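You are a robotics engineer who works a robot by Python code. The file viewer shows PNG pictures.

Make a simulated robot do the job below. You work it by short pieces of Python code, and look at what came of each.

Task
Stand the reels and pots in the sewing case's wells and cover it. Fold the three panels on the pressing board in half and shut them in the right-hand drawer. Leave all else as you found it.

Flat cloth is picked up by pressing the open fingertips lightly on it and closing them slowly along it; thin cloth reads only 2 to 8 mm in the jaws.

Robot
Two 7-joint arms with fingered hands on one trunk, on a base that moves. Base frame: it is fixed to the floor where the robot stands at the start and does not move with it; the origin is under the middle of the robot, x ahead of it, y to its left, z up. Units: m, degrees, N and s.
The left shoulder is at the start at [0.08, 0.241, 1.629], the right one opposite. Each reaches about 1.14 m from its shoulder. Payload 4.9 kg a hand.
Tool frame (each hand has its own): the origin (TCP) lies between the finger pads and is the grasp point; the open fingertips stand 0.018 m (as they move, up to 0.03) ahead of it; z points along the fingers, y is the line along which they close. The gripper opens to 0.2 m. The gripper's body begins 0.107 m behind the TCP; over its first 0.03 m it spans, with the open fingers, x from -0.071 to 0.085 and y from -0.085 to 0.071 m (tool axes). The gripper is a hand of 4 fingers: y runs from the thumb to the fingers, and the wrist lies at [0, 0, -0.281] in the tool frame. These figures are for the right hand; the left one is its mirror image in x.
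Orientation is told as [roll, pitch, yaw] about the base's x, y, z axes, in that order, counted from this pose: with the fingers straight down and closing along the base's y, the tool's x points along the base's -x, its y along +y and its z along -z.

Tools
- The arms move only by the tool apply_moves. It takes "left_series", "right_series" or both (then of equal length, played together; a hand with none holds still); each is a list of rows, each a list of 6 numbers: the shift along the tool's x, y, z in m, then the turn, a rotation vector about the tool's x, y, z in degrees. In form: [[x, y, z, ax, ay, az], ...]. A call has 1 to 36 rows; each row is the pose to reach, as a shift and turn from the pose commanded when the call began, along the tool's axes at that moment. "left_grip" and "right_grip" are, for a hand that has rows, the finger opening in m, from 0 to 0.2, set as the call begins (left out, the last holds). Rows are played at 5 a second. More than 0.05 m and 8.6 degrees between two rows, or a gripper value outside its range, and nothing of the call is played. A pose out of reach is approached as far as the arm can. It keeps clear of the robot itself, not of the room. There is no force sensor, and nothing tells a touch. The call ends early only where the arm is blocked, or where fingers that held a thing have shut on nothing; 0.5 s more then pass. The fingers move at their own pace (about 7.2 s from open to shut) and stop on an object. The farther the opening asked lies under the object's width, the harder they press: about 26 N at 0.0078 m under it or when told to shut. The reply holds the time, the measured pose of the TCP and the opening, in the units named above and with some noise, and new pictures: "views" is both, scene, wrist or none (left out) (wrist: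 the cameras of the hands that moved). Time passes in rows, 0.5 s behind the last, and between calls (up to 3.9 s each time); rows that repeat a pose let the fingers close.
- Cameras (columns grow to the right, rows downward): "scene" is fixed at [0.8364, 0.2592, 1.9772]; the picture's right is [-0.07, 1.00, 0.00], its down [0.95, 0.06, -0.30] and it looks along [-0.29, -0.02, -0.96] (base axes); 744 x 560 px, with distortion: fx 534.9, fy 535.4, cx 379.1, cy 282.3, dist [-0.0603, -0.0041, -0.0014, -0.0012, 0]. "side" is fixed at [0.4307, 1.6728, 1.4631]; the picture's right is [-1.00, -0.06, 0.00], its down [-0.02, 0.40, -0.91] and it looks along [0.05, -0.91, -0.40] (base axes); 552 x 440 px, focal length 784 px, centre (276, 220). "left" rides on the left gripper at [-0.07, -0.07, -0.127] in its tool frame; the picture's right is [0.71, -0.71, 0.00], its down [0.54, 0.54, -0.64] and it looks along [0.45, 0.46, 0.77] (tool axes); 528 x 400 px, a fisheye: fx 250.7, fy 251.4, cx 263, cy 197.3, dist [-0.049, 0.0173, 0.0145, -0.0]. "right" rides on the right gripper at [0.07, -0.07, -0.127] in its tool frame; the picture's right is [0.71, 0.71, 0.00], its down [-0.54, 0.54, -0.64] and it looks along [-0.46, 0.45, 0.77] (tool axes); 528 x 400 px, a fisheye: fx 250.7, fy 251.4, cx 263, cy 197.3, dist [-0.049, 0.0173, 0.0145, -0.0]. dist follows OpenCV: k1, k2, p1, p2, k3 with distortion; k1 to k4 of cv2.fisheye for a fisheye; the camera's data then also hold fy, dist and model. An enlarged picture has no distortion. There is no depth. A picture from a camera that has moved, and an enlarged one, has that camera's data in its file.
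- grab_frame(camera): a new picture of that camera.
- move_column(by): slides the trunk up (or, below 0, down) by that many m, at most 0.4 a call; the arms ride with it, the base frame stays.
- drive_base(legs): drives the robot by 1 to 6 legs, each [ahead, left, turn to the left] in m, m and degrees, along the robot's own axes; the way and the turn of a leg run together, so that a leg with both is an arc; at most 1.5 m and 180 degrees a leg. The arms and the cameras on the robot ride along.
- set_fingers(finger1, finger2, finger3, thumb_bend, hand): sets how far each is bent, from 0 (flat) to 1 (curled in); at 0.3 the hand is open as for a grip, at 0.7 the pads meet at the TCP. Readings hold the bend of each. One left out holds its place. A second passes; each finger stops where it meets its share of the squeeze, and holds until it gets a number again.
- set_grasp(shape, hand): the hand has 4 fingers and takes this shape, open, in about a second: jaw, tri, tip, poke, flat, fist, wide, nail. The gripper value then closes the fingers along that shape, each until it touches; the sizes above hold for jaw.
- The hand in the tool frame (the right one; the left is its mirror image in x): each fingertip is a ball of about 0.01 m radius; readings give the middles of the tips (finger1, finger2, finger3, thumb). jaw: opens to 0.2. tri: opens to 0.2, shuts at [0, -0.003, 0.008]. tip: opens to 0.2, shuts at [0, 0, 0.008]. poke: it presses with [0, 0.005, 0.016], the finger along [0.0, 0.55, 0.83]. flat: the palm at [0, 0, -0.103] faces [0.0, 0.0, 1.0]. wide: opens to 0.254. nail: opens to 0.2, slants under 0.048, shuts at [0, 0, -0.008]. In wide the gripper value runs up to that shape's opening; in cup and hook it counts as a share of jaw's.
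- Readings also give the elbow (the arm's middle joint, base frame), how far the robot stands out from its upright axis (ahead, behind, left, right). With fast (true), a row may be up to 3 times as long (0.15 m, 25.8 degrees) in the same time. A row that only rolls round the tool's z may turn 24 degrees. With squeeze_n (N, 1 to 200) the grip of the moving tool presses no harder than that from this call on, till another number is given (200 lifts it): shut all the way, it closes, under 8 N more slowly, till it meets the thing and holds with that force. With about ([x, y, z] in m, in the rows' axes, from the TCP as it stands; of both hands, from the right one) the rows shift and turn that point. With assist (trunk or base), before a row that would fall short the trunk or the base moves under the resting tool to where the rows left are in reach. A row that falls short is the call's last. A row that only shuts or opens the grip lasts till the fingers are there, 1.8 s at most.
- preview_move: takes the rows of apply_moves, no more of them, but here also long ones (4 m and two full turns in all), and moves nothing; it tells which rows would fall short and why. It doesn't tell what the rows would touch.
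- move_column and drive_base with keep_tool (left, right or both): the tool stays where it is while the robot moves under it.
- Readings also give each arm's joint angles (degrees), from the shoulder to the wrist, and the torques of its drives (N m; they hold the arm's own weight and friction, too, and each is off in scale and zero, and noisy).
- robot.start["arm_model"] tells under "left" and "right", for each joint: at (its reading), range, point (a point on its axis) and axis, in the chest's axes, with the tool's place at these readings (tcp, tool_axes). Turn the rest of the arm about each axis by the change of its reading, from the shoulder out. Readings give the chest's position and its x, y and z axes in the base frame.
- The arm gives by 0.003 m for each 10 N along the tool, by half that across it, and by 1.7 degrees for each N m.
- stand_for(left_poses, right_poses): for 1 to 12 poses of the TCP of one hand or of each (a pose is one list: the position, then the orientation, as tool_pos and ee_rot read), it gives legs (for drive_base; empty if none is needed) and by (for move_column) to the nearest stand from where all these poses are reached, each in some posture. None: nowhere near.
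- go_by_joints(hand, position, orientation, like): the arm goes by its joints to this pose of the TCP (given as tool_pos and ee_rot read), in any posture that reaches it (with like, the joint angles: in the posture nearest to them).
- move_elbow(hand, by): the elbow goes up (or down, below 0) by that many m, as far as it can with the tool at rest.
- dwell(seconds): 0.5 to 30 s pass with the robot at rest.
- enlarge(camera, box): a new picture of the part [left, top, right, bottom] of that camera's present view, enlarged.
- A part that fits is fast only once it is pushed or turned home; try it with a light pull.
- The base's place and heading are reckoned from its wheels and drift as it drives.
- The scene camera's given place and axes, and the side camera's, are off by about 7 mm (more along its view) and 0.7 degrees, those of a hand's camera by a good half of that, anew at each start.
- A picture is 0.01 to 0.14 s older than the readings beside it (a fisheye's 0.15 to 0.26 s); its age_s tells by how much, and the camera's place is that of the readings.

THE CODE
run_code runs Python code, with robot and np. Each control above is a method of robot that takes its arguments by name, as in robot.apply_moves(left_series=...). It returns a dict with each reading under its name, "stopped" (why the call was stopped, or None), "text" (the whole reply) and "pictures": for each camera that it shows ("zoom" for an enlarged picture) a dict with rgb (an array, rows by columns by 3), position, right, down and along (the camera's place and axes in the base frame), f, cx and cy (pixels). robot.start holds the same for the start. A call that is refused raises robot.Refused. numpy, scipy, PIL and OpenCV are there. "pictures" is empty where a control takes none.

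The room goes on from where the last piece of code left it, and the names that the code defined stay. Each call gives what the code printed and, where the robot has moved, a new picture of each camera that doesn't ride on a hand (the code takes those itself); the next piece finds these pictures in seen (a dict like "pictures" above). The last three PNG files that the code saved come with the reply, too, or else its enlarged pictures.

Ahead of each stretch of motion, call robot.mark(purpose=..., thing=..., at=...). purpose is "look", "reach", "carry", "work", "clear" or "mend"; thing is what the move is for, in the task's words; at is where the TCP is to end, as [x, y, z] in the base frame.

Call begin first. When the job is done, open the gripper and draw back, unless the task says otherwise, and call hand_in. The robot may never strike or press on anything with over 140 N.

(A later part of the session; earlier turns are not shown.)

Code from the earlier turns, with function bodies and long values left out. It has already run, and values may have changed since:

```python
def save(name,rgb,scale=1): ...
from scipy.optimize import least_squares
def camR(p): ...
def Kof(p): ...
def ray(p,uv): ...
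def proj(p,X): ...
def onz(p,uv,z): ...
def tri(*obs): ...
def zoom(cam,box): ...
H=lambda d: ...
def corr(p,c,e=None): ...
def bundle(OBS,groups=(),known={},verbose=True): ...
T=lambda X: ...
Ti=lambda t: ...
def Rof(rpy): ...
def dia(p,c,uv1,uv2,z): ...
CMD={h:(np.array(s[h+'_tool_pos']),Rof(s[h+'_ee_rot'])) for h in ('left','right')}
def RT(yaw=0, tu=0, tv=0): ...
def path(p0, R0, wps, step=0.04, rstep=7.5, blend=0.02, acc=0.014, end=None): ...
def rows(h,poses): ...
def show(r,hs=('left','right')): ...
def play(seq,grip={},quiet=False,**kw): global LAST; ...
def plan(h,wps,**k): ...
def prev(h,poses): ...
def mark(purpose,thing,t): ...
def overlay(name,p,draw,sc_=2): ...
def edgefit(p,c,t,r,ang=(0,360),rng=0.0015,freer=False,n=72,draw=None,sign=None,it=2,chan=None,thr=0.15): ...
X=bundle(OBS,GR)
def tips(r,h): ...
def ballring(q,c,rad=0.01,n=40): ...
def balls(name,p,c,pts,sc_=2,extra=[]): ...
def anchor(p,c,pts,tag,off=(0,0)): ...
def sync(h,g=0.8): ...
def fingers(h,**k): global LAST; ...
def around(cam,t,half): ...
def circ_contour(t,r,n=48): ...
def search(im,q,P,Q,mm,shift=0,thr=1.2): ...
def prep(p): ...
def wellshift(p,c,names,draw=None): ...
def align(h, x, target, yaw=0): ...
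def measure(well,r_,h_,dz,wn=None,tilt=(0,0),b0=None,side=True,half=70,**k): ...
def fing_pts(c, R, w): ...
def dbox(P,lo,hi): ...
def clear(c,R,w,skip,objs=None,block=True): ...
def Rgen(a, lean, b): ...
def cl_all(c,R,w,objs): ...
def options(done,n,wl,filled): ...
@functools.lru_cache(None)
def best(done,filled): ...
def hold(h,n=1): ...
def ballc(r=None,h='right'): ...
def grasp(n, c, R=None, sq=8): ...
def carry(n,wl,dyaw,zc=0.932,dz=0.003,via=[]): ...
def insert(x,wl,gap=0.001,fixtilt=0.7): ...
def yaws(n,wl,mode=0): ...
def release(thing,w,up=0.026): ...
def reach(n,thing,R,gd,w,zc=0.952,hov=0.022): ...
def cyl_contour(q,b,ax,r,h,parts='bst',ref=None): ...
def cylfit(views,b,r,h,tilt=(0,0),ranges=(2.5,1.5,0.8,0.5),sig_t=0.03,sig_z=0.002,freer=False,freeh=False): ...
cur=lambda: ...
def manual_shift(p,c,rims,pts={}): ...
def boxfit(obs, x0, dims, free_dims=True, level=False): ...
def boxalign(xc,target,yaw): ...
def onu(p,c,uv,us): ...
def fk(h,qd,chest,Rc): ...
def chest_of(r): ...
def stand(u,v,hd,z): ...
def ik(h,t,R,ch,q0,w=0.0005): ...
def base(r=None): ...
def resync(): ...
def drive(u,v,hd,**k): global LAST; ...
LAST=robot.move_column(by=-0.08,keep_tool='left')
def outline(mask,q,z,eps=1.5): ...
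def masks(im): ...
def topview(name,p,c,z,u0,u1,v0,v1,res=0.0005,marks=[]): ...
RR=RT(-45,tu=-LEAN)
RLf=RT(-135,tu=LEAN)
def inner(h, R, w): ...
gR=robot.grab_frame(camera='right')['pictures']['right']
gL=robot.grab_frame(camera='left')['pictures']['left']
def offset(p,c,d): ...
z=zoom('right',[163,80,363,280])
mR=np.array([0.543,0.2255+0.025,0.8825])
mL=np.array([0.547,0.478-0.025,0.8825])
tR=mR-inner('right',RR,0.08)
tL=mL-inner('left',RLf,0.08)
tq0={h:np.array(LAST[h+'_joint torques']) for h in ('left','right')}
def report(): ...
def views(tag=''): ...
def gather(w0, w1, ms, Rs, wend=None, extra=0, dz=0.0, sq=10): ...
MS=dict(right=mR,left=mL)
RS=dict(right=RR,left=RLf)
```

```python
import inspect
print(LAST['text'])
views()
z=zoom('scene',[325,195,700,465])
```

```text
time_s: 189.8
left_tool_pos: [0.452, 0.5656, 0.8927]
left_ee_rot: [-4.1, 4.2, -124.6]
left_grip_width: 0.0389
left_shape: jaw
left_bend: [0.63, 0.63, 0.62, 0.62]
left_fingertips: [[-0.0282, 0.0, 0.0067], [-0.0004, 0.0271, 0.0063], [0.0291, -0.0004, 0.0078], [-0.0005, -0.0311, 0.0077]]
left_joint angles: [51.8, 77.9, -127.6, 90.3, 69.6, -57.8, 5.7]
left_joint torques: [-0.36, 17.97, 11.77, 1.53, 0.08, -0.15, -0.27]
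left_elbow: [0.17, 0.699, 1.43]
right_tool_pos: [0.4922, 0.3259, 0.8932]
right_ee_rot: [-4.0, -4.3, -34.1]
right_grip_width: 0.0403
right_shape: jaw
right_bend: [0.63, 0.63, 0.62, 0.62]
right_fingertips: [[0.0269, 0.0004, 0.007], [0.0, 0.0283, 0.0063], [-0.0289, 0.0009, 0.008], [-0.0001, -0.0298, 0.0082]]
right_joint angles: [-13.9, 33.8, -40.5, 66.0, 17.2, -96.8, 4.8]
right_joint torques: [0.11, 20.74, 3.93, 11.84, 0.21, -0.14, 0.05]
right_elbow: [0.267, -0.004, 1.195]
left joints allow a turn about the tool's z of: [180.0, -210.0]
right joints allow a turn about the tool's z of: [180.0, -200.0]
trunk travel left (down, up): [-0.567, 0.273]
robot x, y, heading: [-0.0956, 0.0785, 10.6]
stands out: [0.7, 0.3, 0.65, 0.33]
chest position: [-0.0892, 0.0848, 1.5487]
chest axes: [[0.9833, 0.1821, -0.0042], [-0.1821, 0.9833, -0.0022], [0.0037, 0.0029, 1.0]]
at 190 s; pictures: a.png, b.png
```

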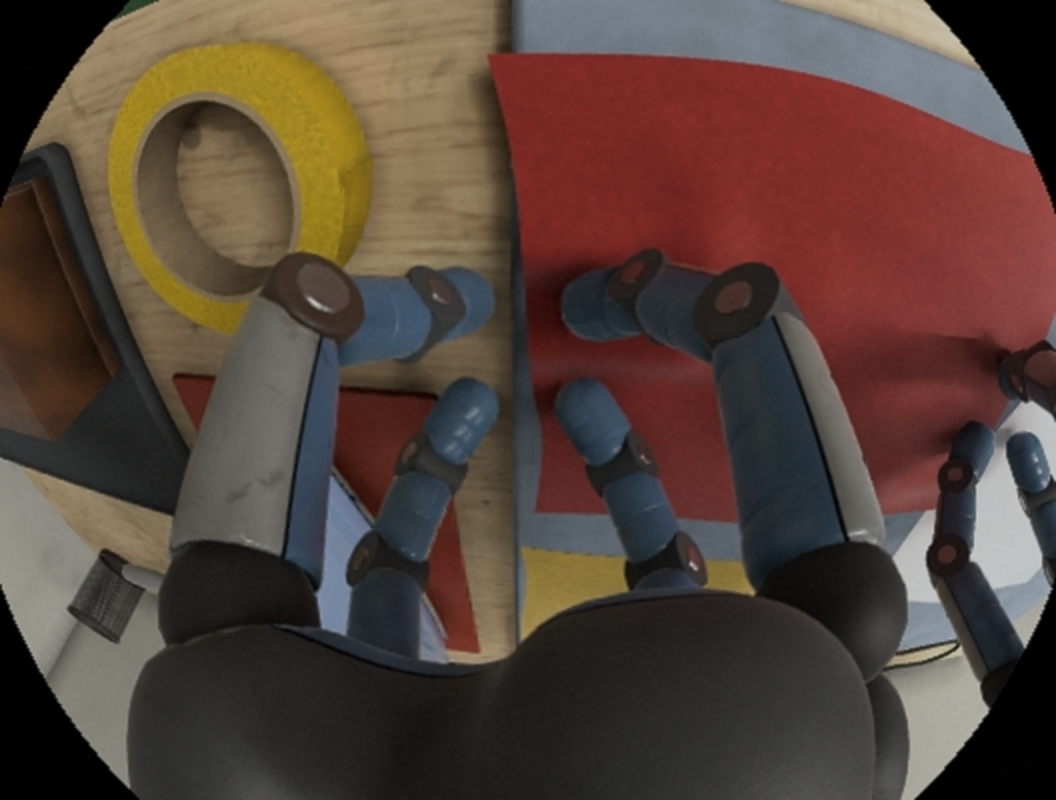

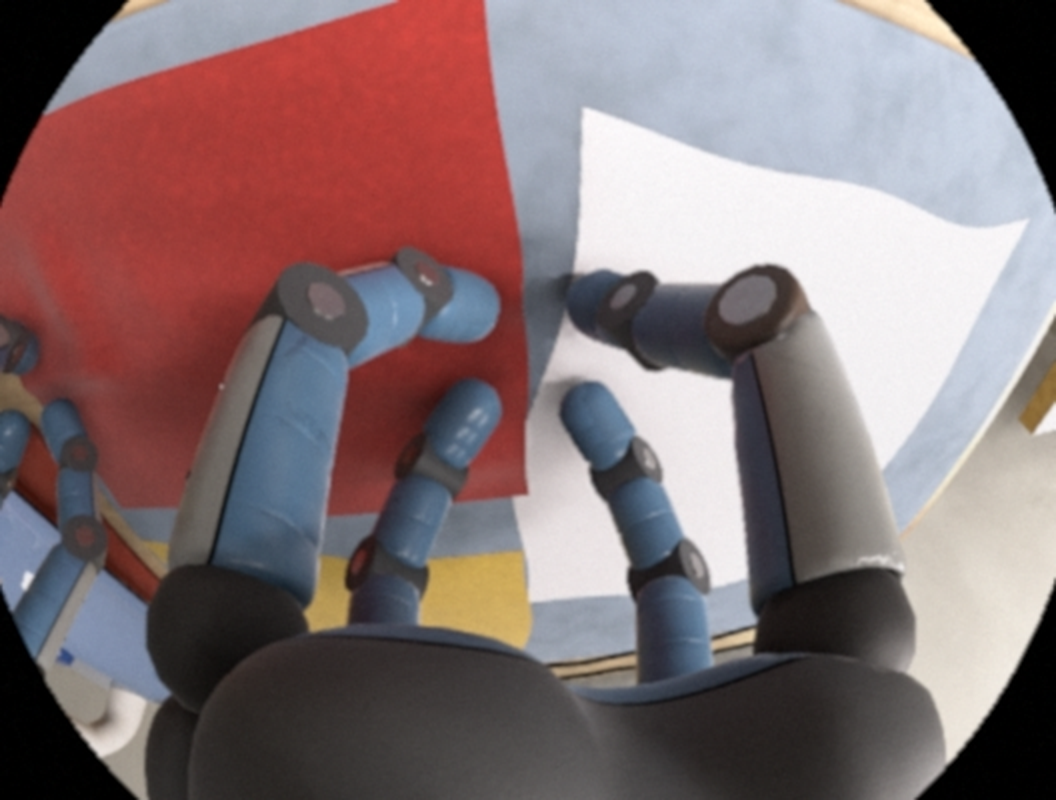

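```python
z1=zoom('right',[230,110,400,280]); save('a.png',z1['rgb'],1)
z2=zoom('left',[130,110,300,280]); save('b.png',z2['rgb'],1)
z3=zoom('scene',[325,195,700,465]); save('c.png',z3['rgb'],1)
```

```text
at 190 s; pictures: a.png, b.png, c.png
```

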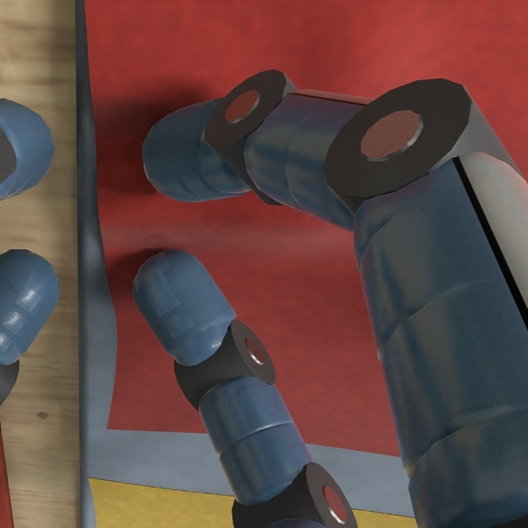

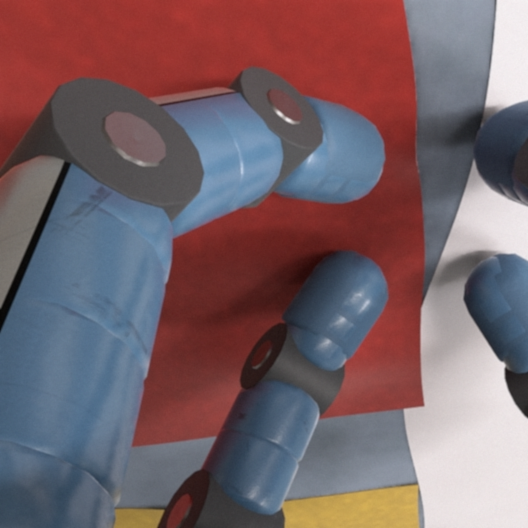

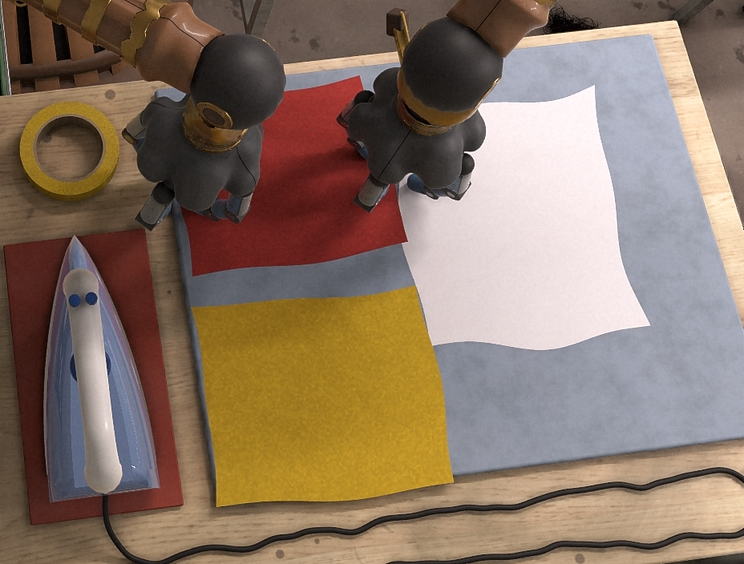

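```python
z3=around('side',np.array([0.545,0.36,0.88]),110); save('c.png',z3['rgb'],1)
print(robot.start['text'][:6000])
```

```text
time_s: 0.0
left_tool_pos: [0.5536, 0.1961, 1.0065]
left_ee_rot: [-0.1, 0.1, 0.0]
left_grip_width: 0.1999
left_shape: jaw
left_bend: [0.3, 0.3, 0.3, 0.3]
left_fingertips: [[-0.1094, 0.0003, 0.008], [-0.0007, 0.1095, 0.0085], [0.1103, -0.0005, 0.0082], [-0.0006, -0.1092, 0.008]]
left_joint angles: [63.9, 37.7, -99.8, 106.2, 37.4, -96.9, 133.7]
left_joint torques: [-0.44, 9.07, 9.57, 8.64, -0.01, -0.15, -0.25]
left_elbow: [0.235, 0.463, 1.271]
right_tool_pos: [0.3512, -0.2064, 1.0511]
right_ee_rot: [0.0, 0.0, 0.0]
right_grip_width: 0.1999
right_shape: jaw
right_bend: [0.3, 0.3, 0.3, 0.3]
right_fingertips: [[0.1094, 0.0004, 0.0075], [0.0005, 0.1089, 0.0085], [-0.1085, -0.0001, 0.0079], [-0.0007, -0.1099, 0.0076]]
right_joint angles: [-12.3, -21.1, 3.9, 135.8, 1.6, -114.6, -80.6]
right_joint torques: [0.55, 2.25, 0.98, 12.57, 0.09, -0.24, 0.14]
right_elbow: [-0.039, -0.27, 1.197]
trunk travel left (down, up): [-0.647, 0.193]
robot x, y, heading: [-0.0015, 0.0032, -0.2]
stands out: [0.67, 0.3, 0.56, 0.33]
chest position: [0.0037, 0.0009, 1.6293]
chest axes: [[1.0, 0.0, -0.0023], [0.0, 1.0, -0.0005], [0.0023, 0.0005, 1.0]]
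at 190 s; pictures: c.png
```

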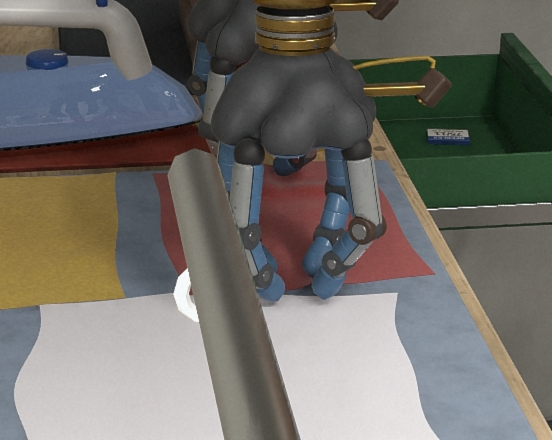

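```python
mark('reach','red panel',np.array([0.5435,0.238,0.892]))
gather(0.04,0.02,MS,RS,dz=-0.0012,sq=12)
report()
z1=zoom('right',[200,80,420,300]); save('a.png',z1['rgb'],1)
z2=zoom('left',[110,80,330,300]); save('b.png',z2['rgb'],1)
z3=zoom('scene',[325,195,700,465]); save('c.png',z3['rgb'],1)
```

```text
t 191.2 stopped None
  right T [0.5429 0.2376 0.8923] err mm [-0.1  0.3  1.6] deg [ 0.1 -0.2  0.2] grip 0.0195 elbowT [ 0.263 -0.047  1.198] q [-15.0, 34.4, -40.4, 64.7, 17.4, -96.2, 5.3]
  left T [0.5477 0.4661 0.8915] err mm [ 0.7 -0.1  0.8] deg [-0.1 -0.1 -0. ] grip 0.0202 elbowT [0.299 0.651 1.431] q [50.9, 77.9, -128.1, 90.3, 69.6, -57.5, 6.7]
left [[-0.0181, 0.0002, 0.0068], [0.0002, 0.0184, 0.0072], [0.0197, 0.0001, 0.0074], [0.0001, -0.0188, 0.0079]] [[0.5351, 0.4539, 0.8834], [0.5609, 0.454, 0.883], [0.5617, 0.4806, 0.8856], [0.5345, 0.4802, 0.885]] dtq [-0.35 -1.12 -0.64  0.74  0.26  0.23 -0.06]
right [[0.0167, 0.0004, 0.0075], [-0.0005, 0.0171, 0.0074], [-0.02, 0.0004, 0.007], [0.0002, -0.019, 0.008]] [[0.5313, 0.2488, 0.8836], [0.5553, 0.2486, 0.8838], [0.5574, 0.2232, 0.8868], [0.5294, 0.2235, 0.8856]] dtq [-1.45 -0.13 -0.41 -1.35  0.36  0.18  0.02]
at 191 s; pictures: scene, side, a.png, b.png, c.png
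```

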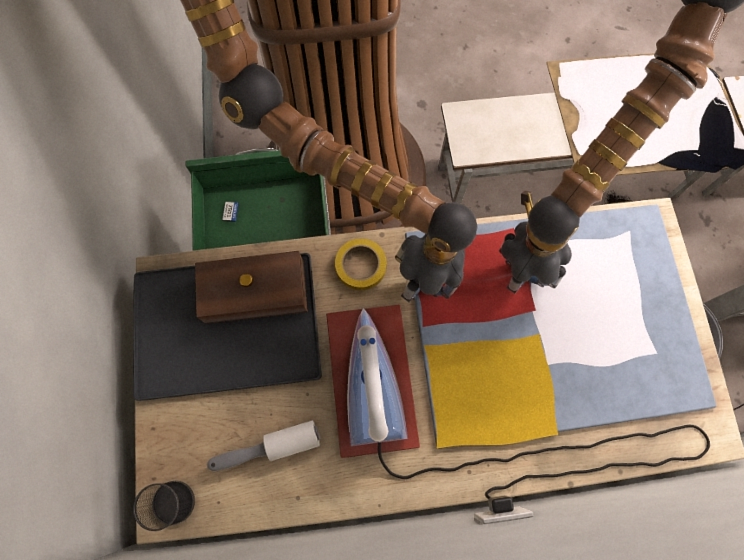

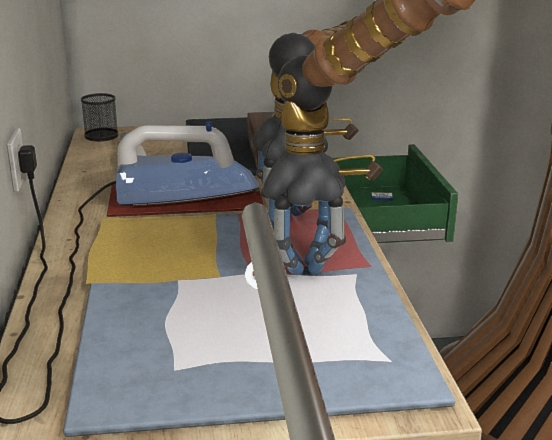

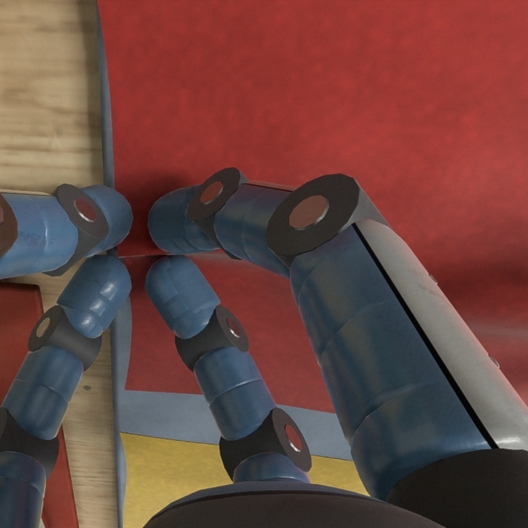

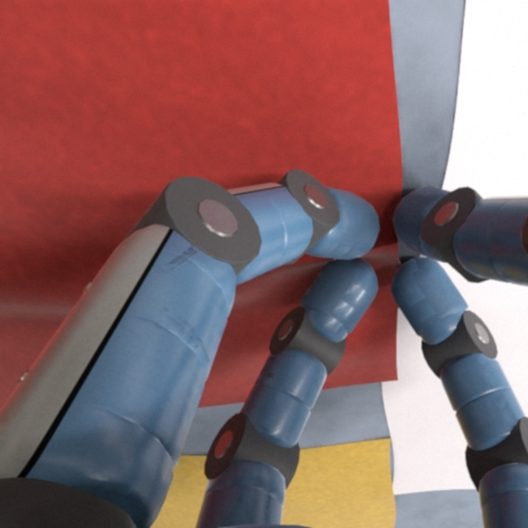

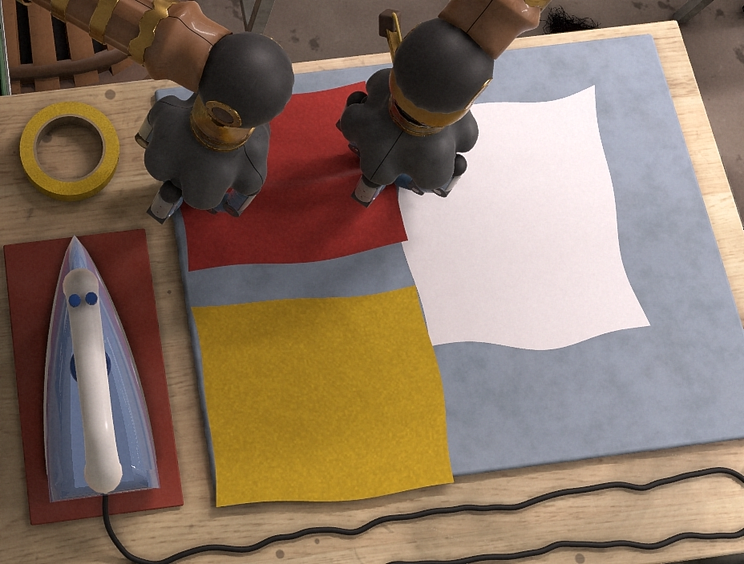

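```python
gather(0.02,0.010,MS,RS,wend=0.0,extra=2,dz=-0.0012,sq=20)
report(); print(LAST['left_bend'],LAST['right_bend'])
z1=zoom('right',[200,120,380,300]); save('a.png',z1['rgb'],1)
z2=zoom('left',[150,120,330,300]); save('b.png',z2['rgb'],1)
z3=around('side',np.array([0.545,0.36,0.88]),70); save('c.png',z3['rgb'],1)
```

```text
t 192.6 stopped None
  right T [0.5442 0.2418 0.897 ] err mm [1.2 1.  6.6] deg [ 0.3 -0.4  0.1] grip 0.0 elbowT [ 0.266 -0.045  1.201] q [-15.4, 34.9, -40.1, 64.2, 17.7, -96.0, 5.5]
  left T [0.5483 0.462  0.8961] err mm [ 1.3 -0.7  5.7] deg [-0.2 -0.1 -0. ] grip 0.0 elbowT [0.301 0.651 1.432] q [50.7, 78.0, -127.7, 90.4, 69.9, -57.7, 6.7]
left [[-0.0111, -0.0009, 0.0113], [0.0017, 0.0114, 0.0116], [0.0113, 0.0001, 0.0135], [0.0, -0.0094, 0.0137]] [[0.5398, 0.456, 0.8841], [0.5576, 0.4564, 0.8839], [0.5564, 0.4713, 0.8835], [0.5417, 0.47, 0.8831]] dtq [ 0.1  -3.9  -4.47  0.49  0.24  0.24 -0.06]
right [[0.0099, -0.0019, 0.0125], [-0.002, 0.0103, 0.0118], [-0.0103, -0.0024, 0.0123], [-0.0003, -0.0117, 0.0118]] [[0.5359, 0.2461, 0.8839], [0.5529, 0.2465, 0.8847], [0.5499, 0.2316, 0.8857], [0.5362, 0.2321, 0.886]] dtq [-0.53 -5.85 -1.68 -6.61  0.27  0.33  0.06]
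[0.67, 0.67, 0.66, 0.7] [0.67, 0.67, 0.67, 0.7]
at 193 s; pictures: scene, side, a.png, b.png, c.png
```

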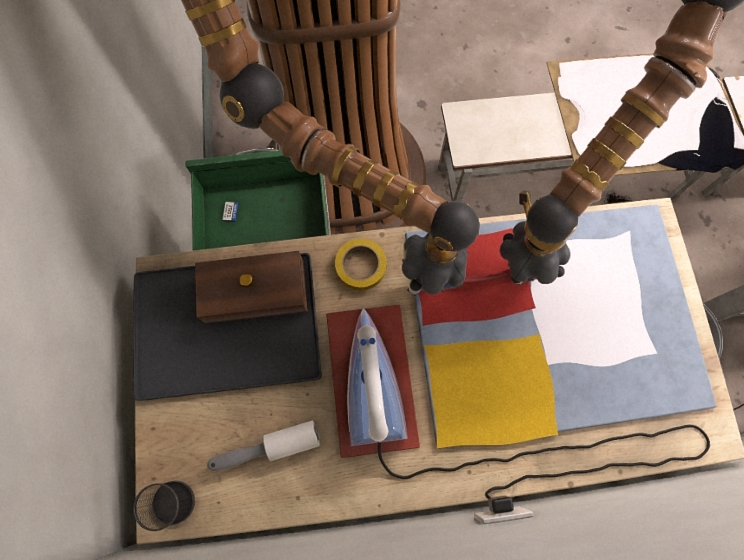

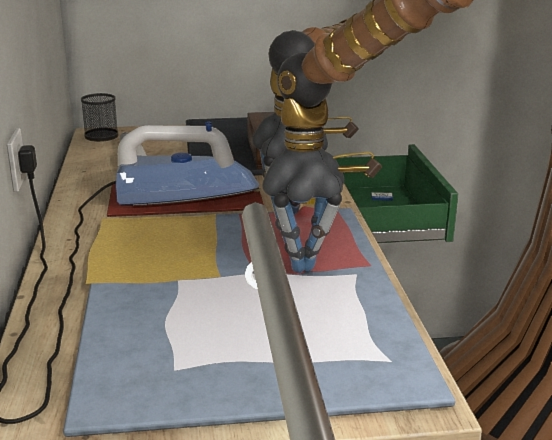

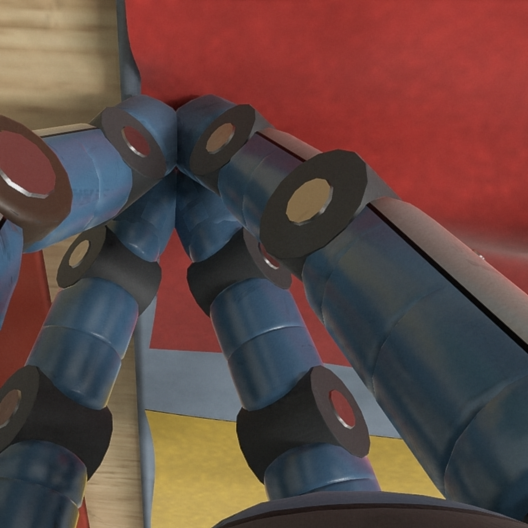

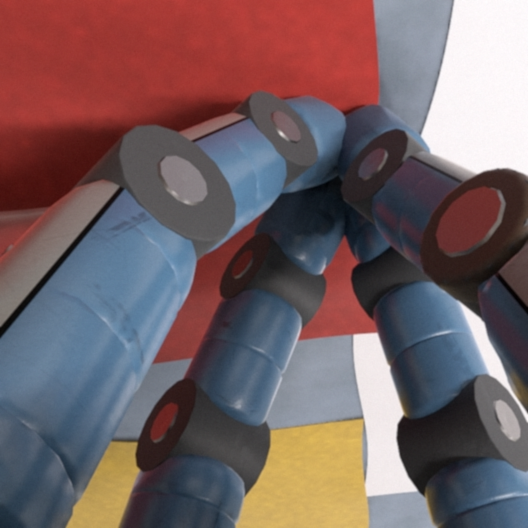

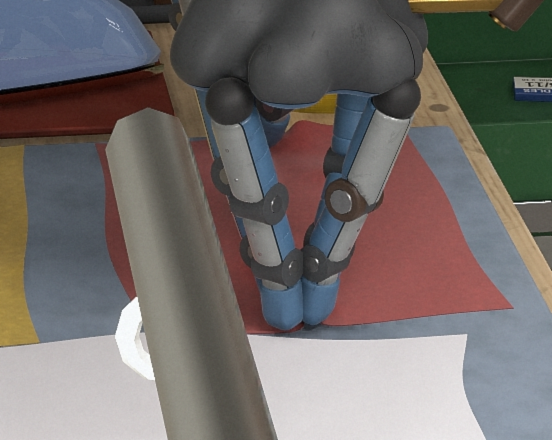

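```python
pR=T(CMD['right'][0]); pL=T(CMD['left'][0]); print(pR,pL)
mark('work','red panel',pR+[0,0,0.045])
seq={'right':[(Ti(pR+[0,0.0005*i,dz]),RR) for i,dz in enumerate([0.005,0.012,0.021,0.032,0.045])],
     'left':[(Ti(pL+[0,-0.0005*i,dz]),RLf) for i,dz in enumerate([0.005,0.012,0.021,0.032,0.045])]}
play(seq)
report()
views()
z3=around('side',np.array([0.545,0.36,0.90]),80); save('c.png',z3['rgb'],1)
```

```text
[0.543  0.2408 0.8904] [0.547  0.4627 0.8904]
t 194.7 stopped None
  right T [0.5427 0.2428 0.9361] err mm [-0.3  0.   0.7] deg [ 0.1 -0.2  0.2] grip 0.0 elbowT [ 0.269 -0.048  1.201] q [-14.6, 35.1, -39.7, 70.0, 17.8, -101.9, 6.0]
  left T [0.5474 0.4608 0.936 ] err mm [0.4 0.  0.6] deg [-0.1 -0.1 -0. ] grip 0.0 elbowT [0.299 0.662 1.462] q [52.0, 81.9, -126.2, 95.7, 71.4, -59.9, 8.3]
left [[-0.0117, 0.0008, 0.0113], [-0.0001, 0.0095, 0.0105], [0.0131, 0.0006, 0.0118], [-0.0006, -0.0096, 0.0098]] [[0.5397, 0.4531, 0.9238], [0.5541, 0.4551, 0.9249], [0.5571, 0.4708, 0.9252], [0.5402, 0.4681, 0.9269]] dtq [ 0.37 -0.33  0.07  0.26  0.11 -0.14 -0.05]
right [[0.0111, 0.0015, 0.0101], [-0.0004, 0.012, 0.0109], [-0.0114, 0.0007, 0.0111], [0.0004, -0.0097, 0.0104]] [[0.536, 0.2506, 0.9251], [0.5515, 0.2499, 0.9245], [0.5514, 0.2342, 0.9259], [0.5357, 0.2352, 0.9264]] dtq [-0.49  1.53  0.65 -0.06  0.1  -0.1   0.03]
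at 196 s; pictures: scene, side, a.png, b.png, c.png
```

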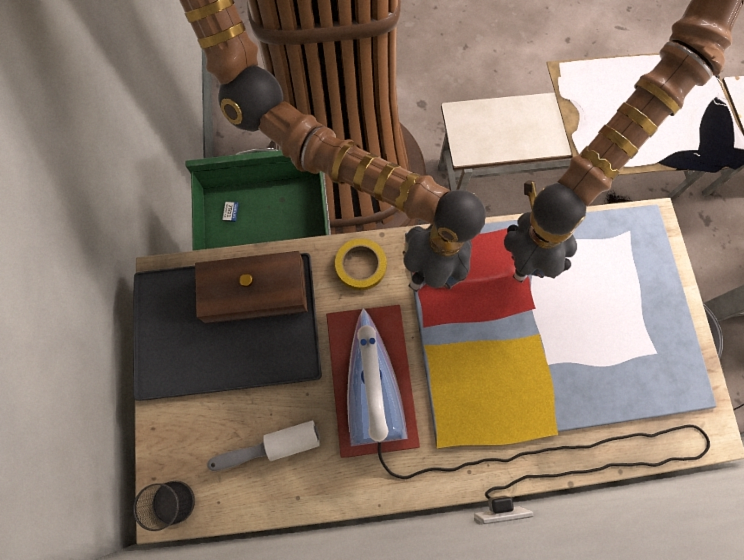

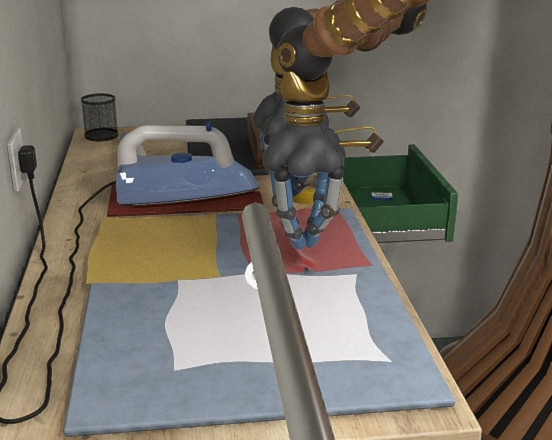

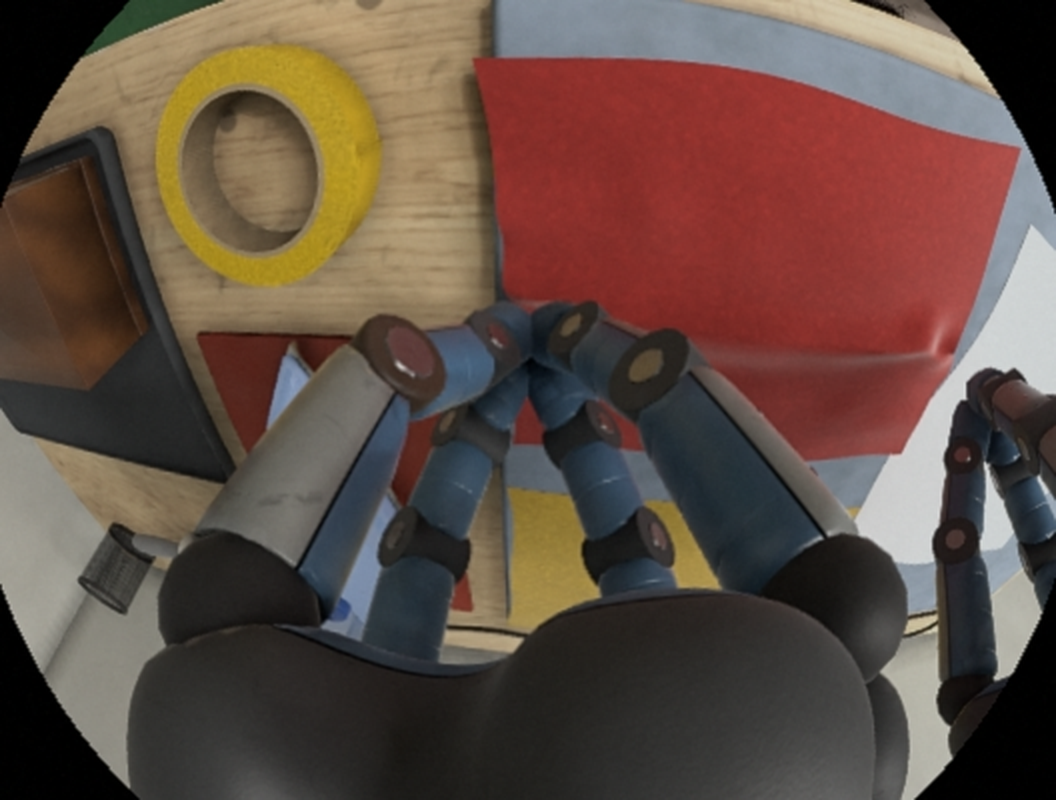

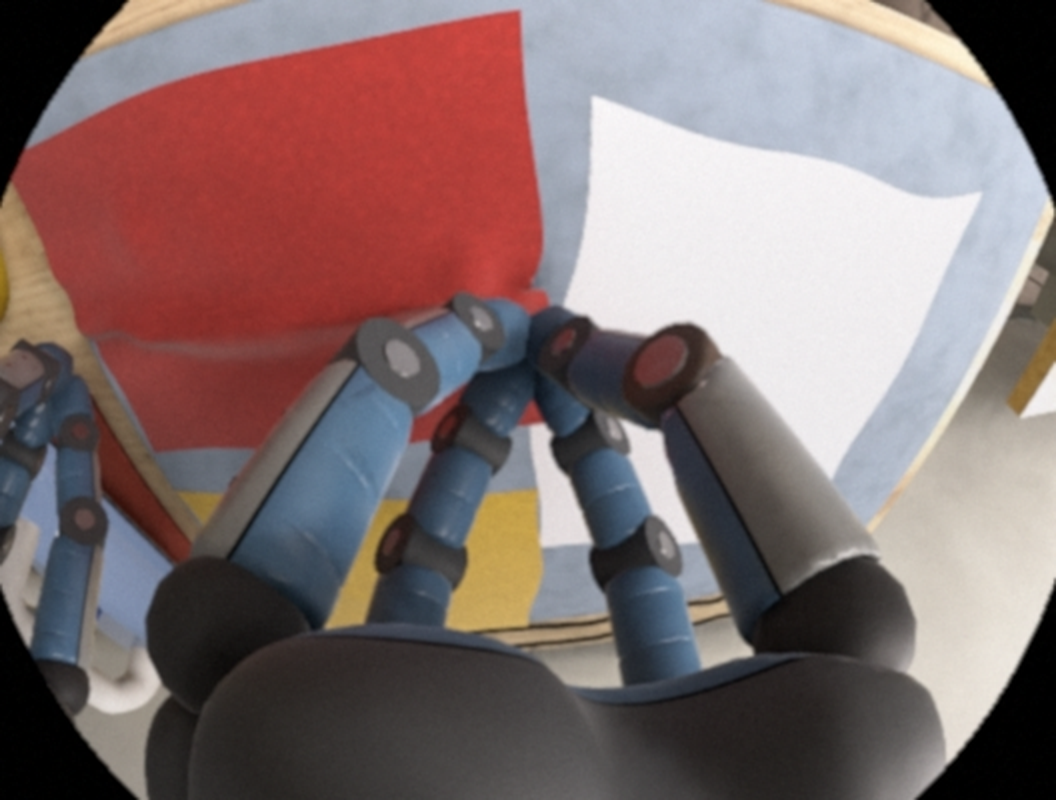

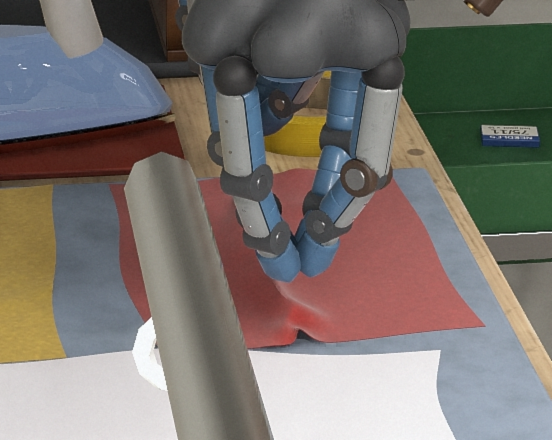

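```python
ps=zoom('scene',[325,195,700,465])
topview('a.png',ps,'scene',0.874,0.40,0.70,0.18,0.54,res=0.0004)
pr=robot.grab_frame(camera='right')['pictures']['right']; pl=robot.grab_frame(camera='left')['pictures']['left']
topview('b.png',pr,'right',0.874,0.40,0.70,0.18,0.54,res=0.0004)
topview('c.png',pl,'left',0.874,0.40,0.70,0.18,0.54,res=0.0004)
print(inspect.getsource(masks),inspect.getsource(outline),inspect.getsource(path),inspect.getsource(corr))
```

```text
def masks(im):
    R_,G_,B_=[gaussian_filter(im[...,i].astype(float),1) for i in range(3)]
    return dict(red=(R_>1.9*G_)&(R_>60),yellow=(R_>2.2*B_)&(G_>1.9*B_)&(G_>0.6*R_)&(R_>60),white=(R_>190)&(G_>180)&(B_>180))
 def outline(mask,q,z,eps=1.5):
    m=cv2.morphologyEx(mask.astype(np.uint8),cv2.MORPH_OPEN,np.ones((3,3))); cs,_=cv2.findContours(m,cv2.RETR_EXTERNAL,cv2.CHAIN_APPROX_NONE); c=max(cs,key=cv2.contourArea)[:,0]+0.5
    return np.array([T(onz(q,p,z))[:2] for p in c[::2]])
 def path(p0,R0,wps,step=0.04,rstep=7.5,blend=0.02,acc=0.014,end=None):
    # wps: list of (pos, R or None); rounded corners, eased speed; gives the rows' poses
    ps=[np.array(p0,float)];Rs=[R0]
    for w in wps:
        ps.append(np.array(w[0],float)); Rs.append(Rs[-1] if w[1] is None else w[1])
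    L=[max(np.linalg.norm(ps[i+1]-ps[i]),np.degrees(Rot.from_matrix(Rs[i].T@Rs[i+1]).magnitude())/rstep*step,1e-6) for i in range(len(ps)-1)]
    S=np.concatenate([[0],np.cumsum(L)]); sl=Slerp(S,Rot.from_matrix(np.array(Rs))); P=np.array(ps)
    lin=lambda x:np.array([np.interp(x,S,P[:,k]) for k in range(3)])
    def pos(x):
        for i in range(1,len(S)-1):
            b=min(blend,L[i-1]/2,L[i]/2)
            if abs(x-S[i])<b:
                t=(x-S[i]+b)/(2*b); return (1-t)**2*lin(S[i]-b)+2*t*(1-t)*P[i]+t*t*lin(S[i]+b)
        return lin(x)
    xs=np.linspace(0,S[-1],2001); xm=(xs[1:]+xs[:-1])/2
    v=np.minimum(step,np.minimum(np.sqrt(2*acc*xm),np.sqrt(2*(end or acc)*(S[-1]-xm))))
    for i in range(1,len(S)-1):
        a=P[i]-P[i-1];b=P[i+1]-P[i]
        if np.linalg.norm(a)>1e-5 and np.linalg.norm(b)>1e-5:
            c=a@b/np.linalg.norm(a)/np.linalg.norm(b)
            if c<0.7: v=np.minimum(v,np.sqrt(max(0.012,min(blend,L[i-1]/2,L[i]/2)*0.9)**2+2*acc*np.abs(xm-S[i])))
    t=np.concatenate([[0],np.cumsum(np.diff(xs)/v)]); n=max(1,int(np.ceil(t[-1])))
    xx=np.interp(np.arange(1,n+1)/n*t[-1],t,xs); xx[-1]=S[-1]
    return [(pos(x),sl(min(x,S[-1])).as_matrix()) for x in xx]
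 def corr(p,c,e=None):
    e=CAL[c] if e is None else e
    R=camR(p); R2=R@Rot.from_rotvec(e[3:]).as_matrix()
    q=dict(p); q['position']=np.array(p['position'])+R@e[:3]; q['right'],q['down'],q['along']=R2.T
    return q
at 196 s; pictures: a.png, b.png, c.png
```

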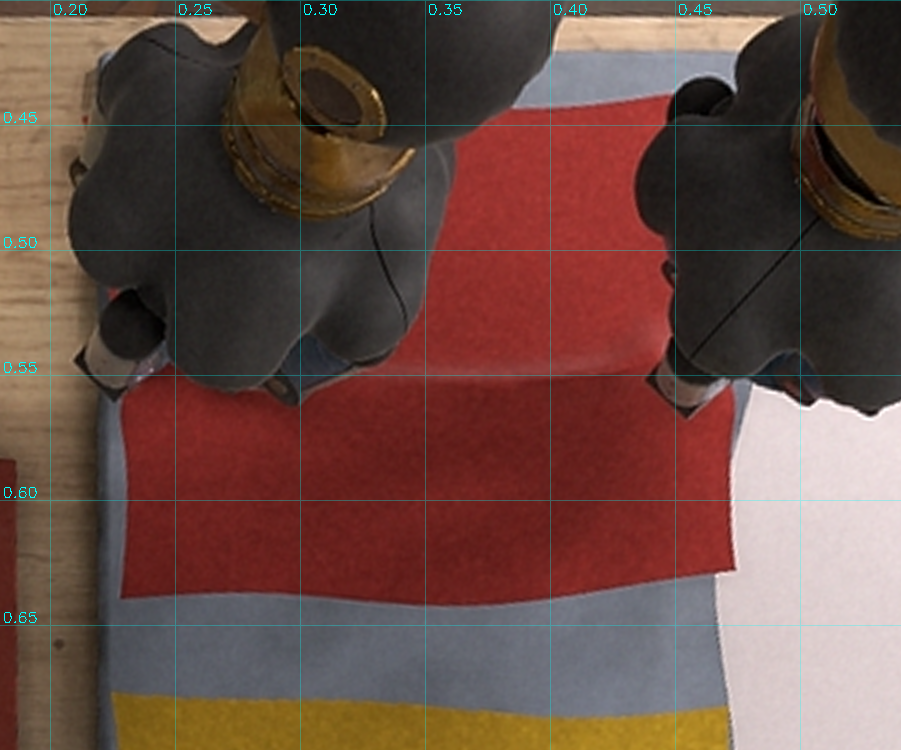

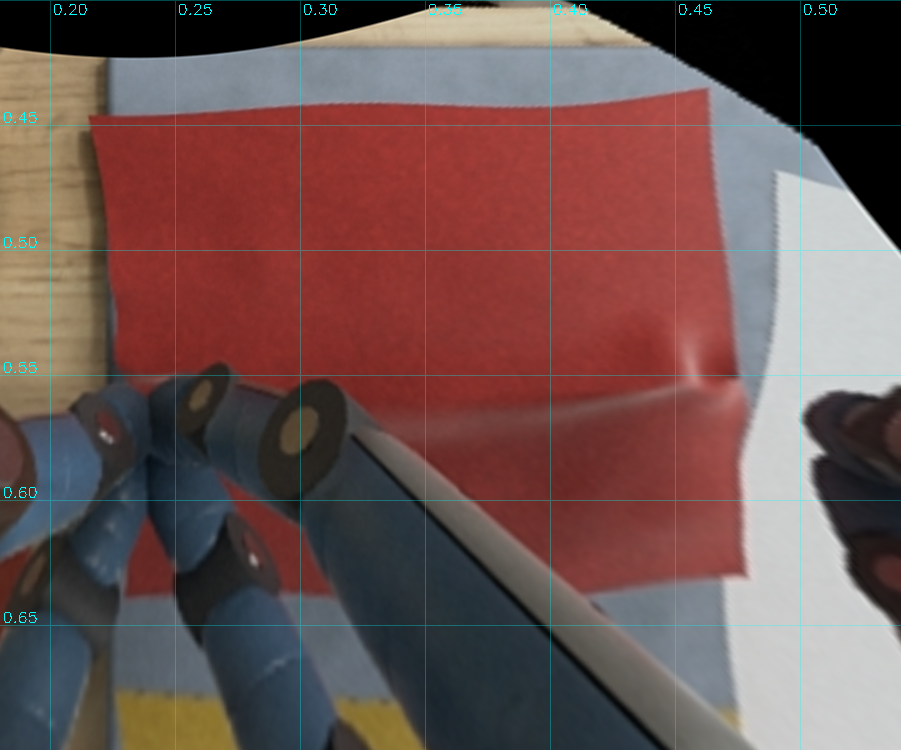

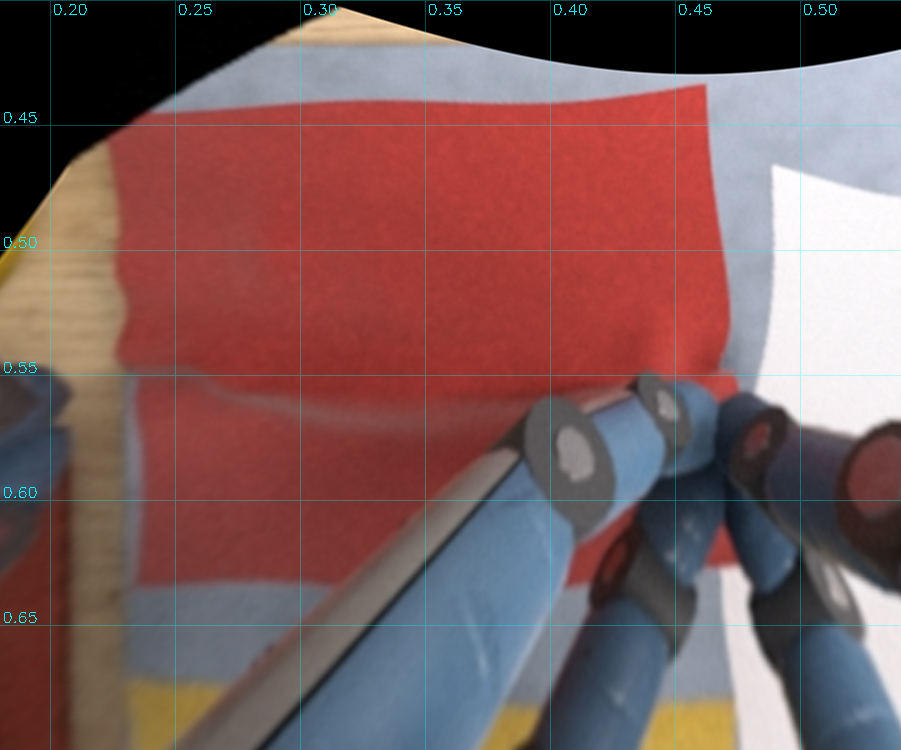

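```python
mR=np.array([0.5405,0.254,0.8798]); mL=np.array([0.534,0.446,0.8798]); MS=dict(right=mR,left=mL)
seq={}
for h in MS:
    e=MS[h]-inner(h,RS[h],0.08); s=T(CMD[h][0]); L=[]
    for i in range(1,16):
        a=min(1,i/11); a=a*a*(3-2*a); b=np.clip((i-4)/11,0,1); b=b*b*(3-2*b)
        L.append((Ti(np.r_[s[:2]+(e-s)[:2]*a,s[2]+(e-s)[2]*b]),RS[h]))
    seq[h]=L
mark('mend','red panel',MS['right']-inner('right',RR,0.08))
play(seq,{'left':0.08,'right':0.08},squeeze_n=12)
report()
gather(0.08,0.04,MS,RS,sq=12)
report()
views()
z3=around('side',np.array([0.545,0.36,0.90]),80); save('c.png',z3['rgb'],1)
```

```text
t 199.8 stopped None
  right T [0.5403 0.2207 0.8955] err mm [-0.2  1.   4. ] deg [ 0.6 -0.1  0.2] grip 0.0801 elbowT [ 0.255 -0.061  1.188] q [-12.6, 32.3, -40.0, 68.4, 16.4, -97.7, 3.8]
  left T [0.5344 0.4799 0.8943] err mm [ 0.4 -0.5  2.8] deg [-0.6 -0.1  0.1] grip 0.0807 elbowT [0.287 0.665 1.435] q [53.3, 78.7, -128.7, 92.2, 69.3, -56.9, 6.2]
left [[-0.0483, -0.0001, 0.0082], [0.0015, 0.0487, 0.0083], [0.0496, -0.0001, 0.0079], [0.0004, -0.0493, 0.0078]] [[0.5002, 0.4467, 0.8829], [0.5699, 0.4475, 0.8829], [0.5694, 0.5156, 0.8898], [0.4998, 0.5155, 0.8898]] dtq [ 0.17 -2.55 -3.13  0.13 -0.12 -0.16  0.02]
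right [[0.0502, -0.0006, 0.0075], [0.0002, 0.0506, 0.0083], [-0.0499, -0.0005, 0.0077], [0.0003, -0.0512, 0.0077]] [[0.5043, 0.2548, 0.8847], [0.5759, 0.2558, 0.884], [0.5754, 0.1846, 0.8913], [0.5041, 0.184, 0.8911]] dtq [ 0.17 -2.99 -0.86 -4.18 -0.23 -0.01  0.01]
t 201.9 stopped None
  right T [0.5406 0.2341 0.8927] err mm [0.1 0.3 2.7] deg [ 0.3 -0.2  0.2] grip 0.0389 elbowT [ 0.259 -0.049  1.194] q [-14.7, 33.6, -39.8, 65.8, 16.8, -96.7, 4.9]
  left T [0.5346 0.4682 0.8924] err mm [0.6 2.  2.4] deg [-0.1 -0.1  0.1] grip 0.0395 elbowT [0.292 0.66  1.432] q [52.3, 78.1, -128.5, 92.5, 68.3, -57.7, 7.9]
left [[-0.0278, 0.0001, 0.0066], [0.0009, 0.027, 0.0072], [0.0288, 0.0004, 0.0085], [-0.0001, -0.0287, 0.0081]] [[0.515, 0.4493, 0.8837], [0.5543, 0.4507, 0.8834], [0.5552, 0.4891, 0.8861], [0.5142, 0.4892, 0.8864]] dtq [-0.46 -3.25 -1.72  1.87  0.56  0.95  0.01]
right [[0.0273, 0.0, 0.0069], [0.0006, 0.0272, 0.007], [-0.0295, 0.0001, 0.0082], [-0.0001, -0.0306, 0.0097]] [[0.5213, 0.2525, 0.8838], [0.5594, 0.253, 0.8838], [0.5616, 0.2127, 0.8867], [0.5191, 0.2114, 0.8851]] dtq [-1.5  -1.47 -0.94 -1.39  0.44  0.35 -0.01]
at 202 s; pictures: scene, side, a.png, b.png, c.png
```

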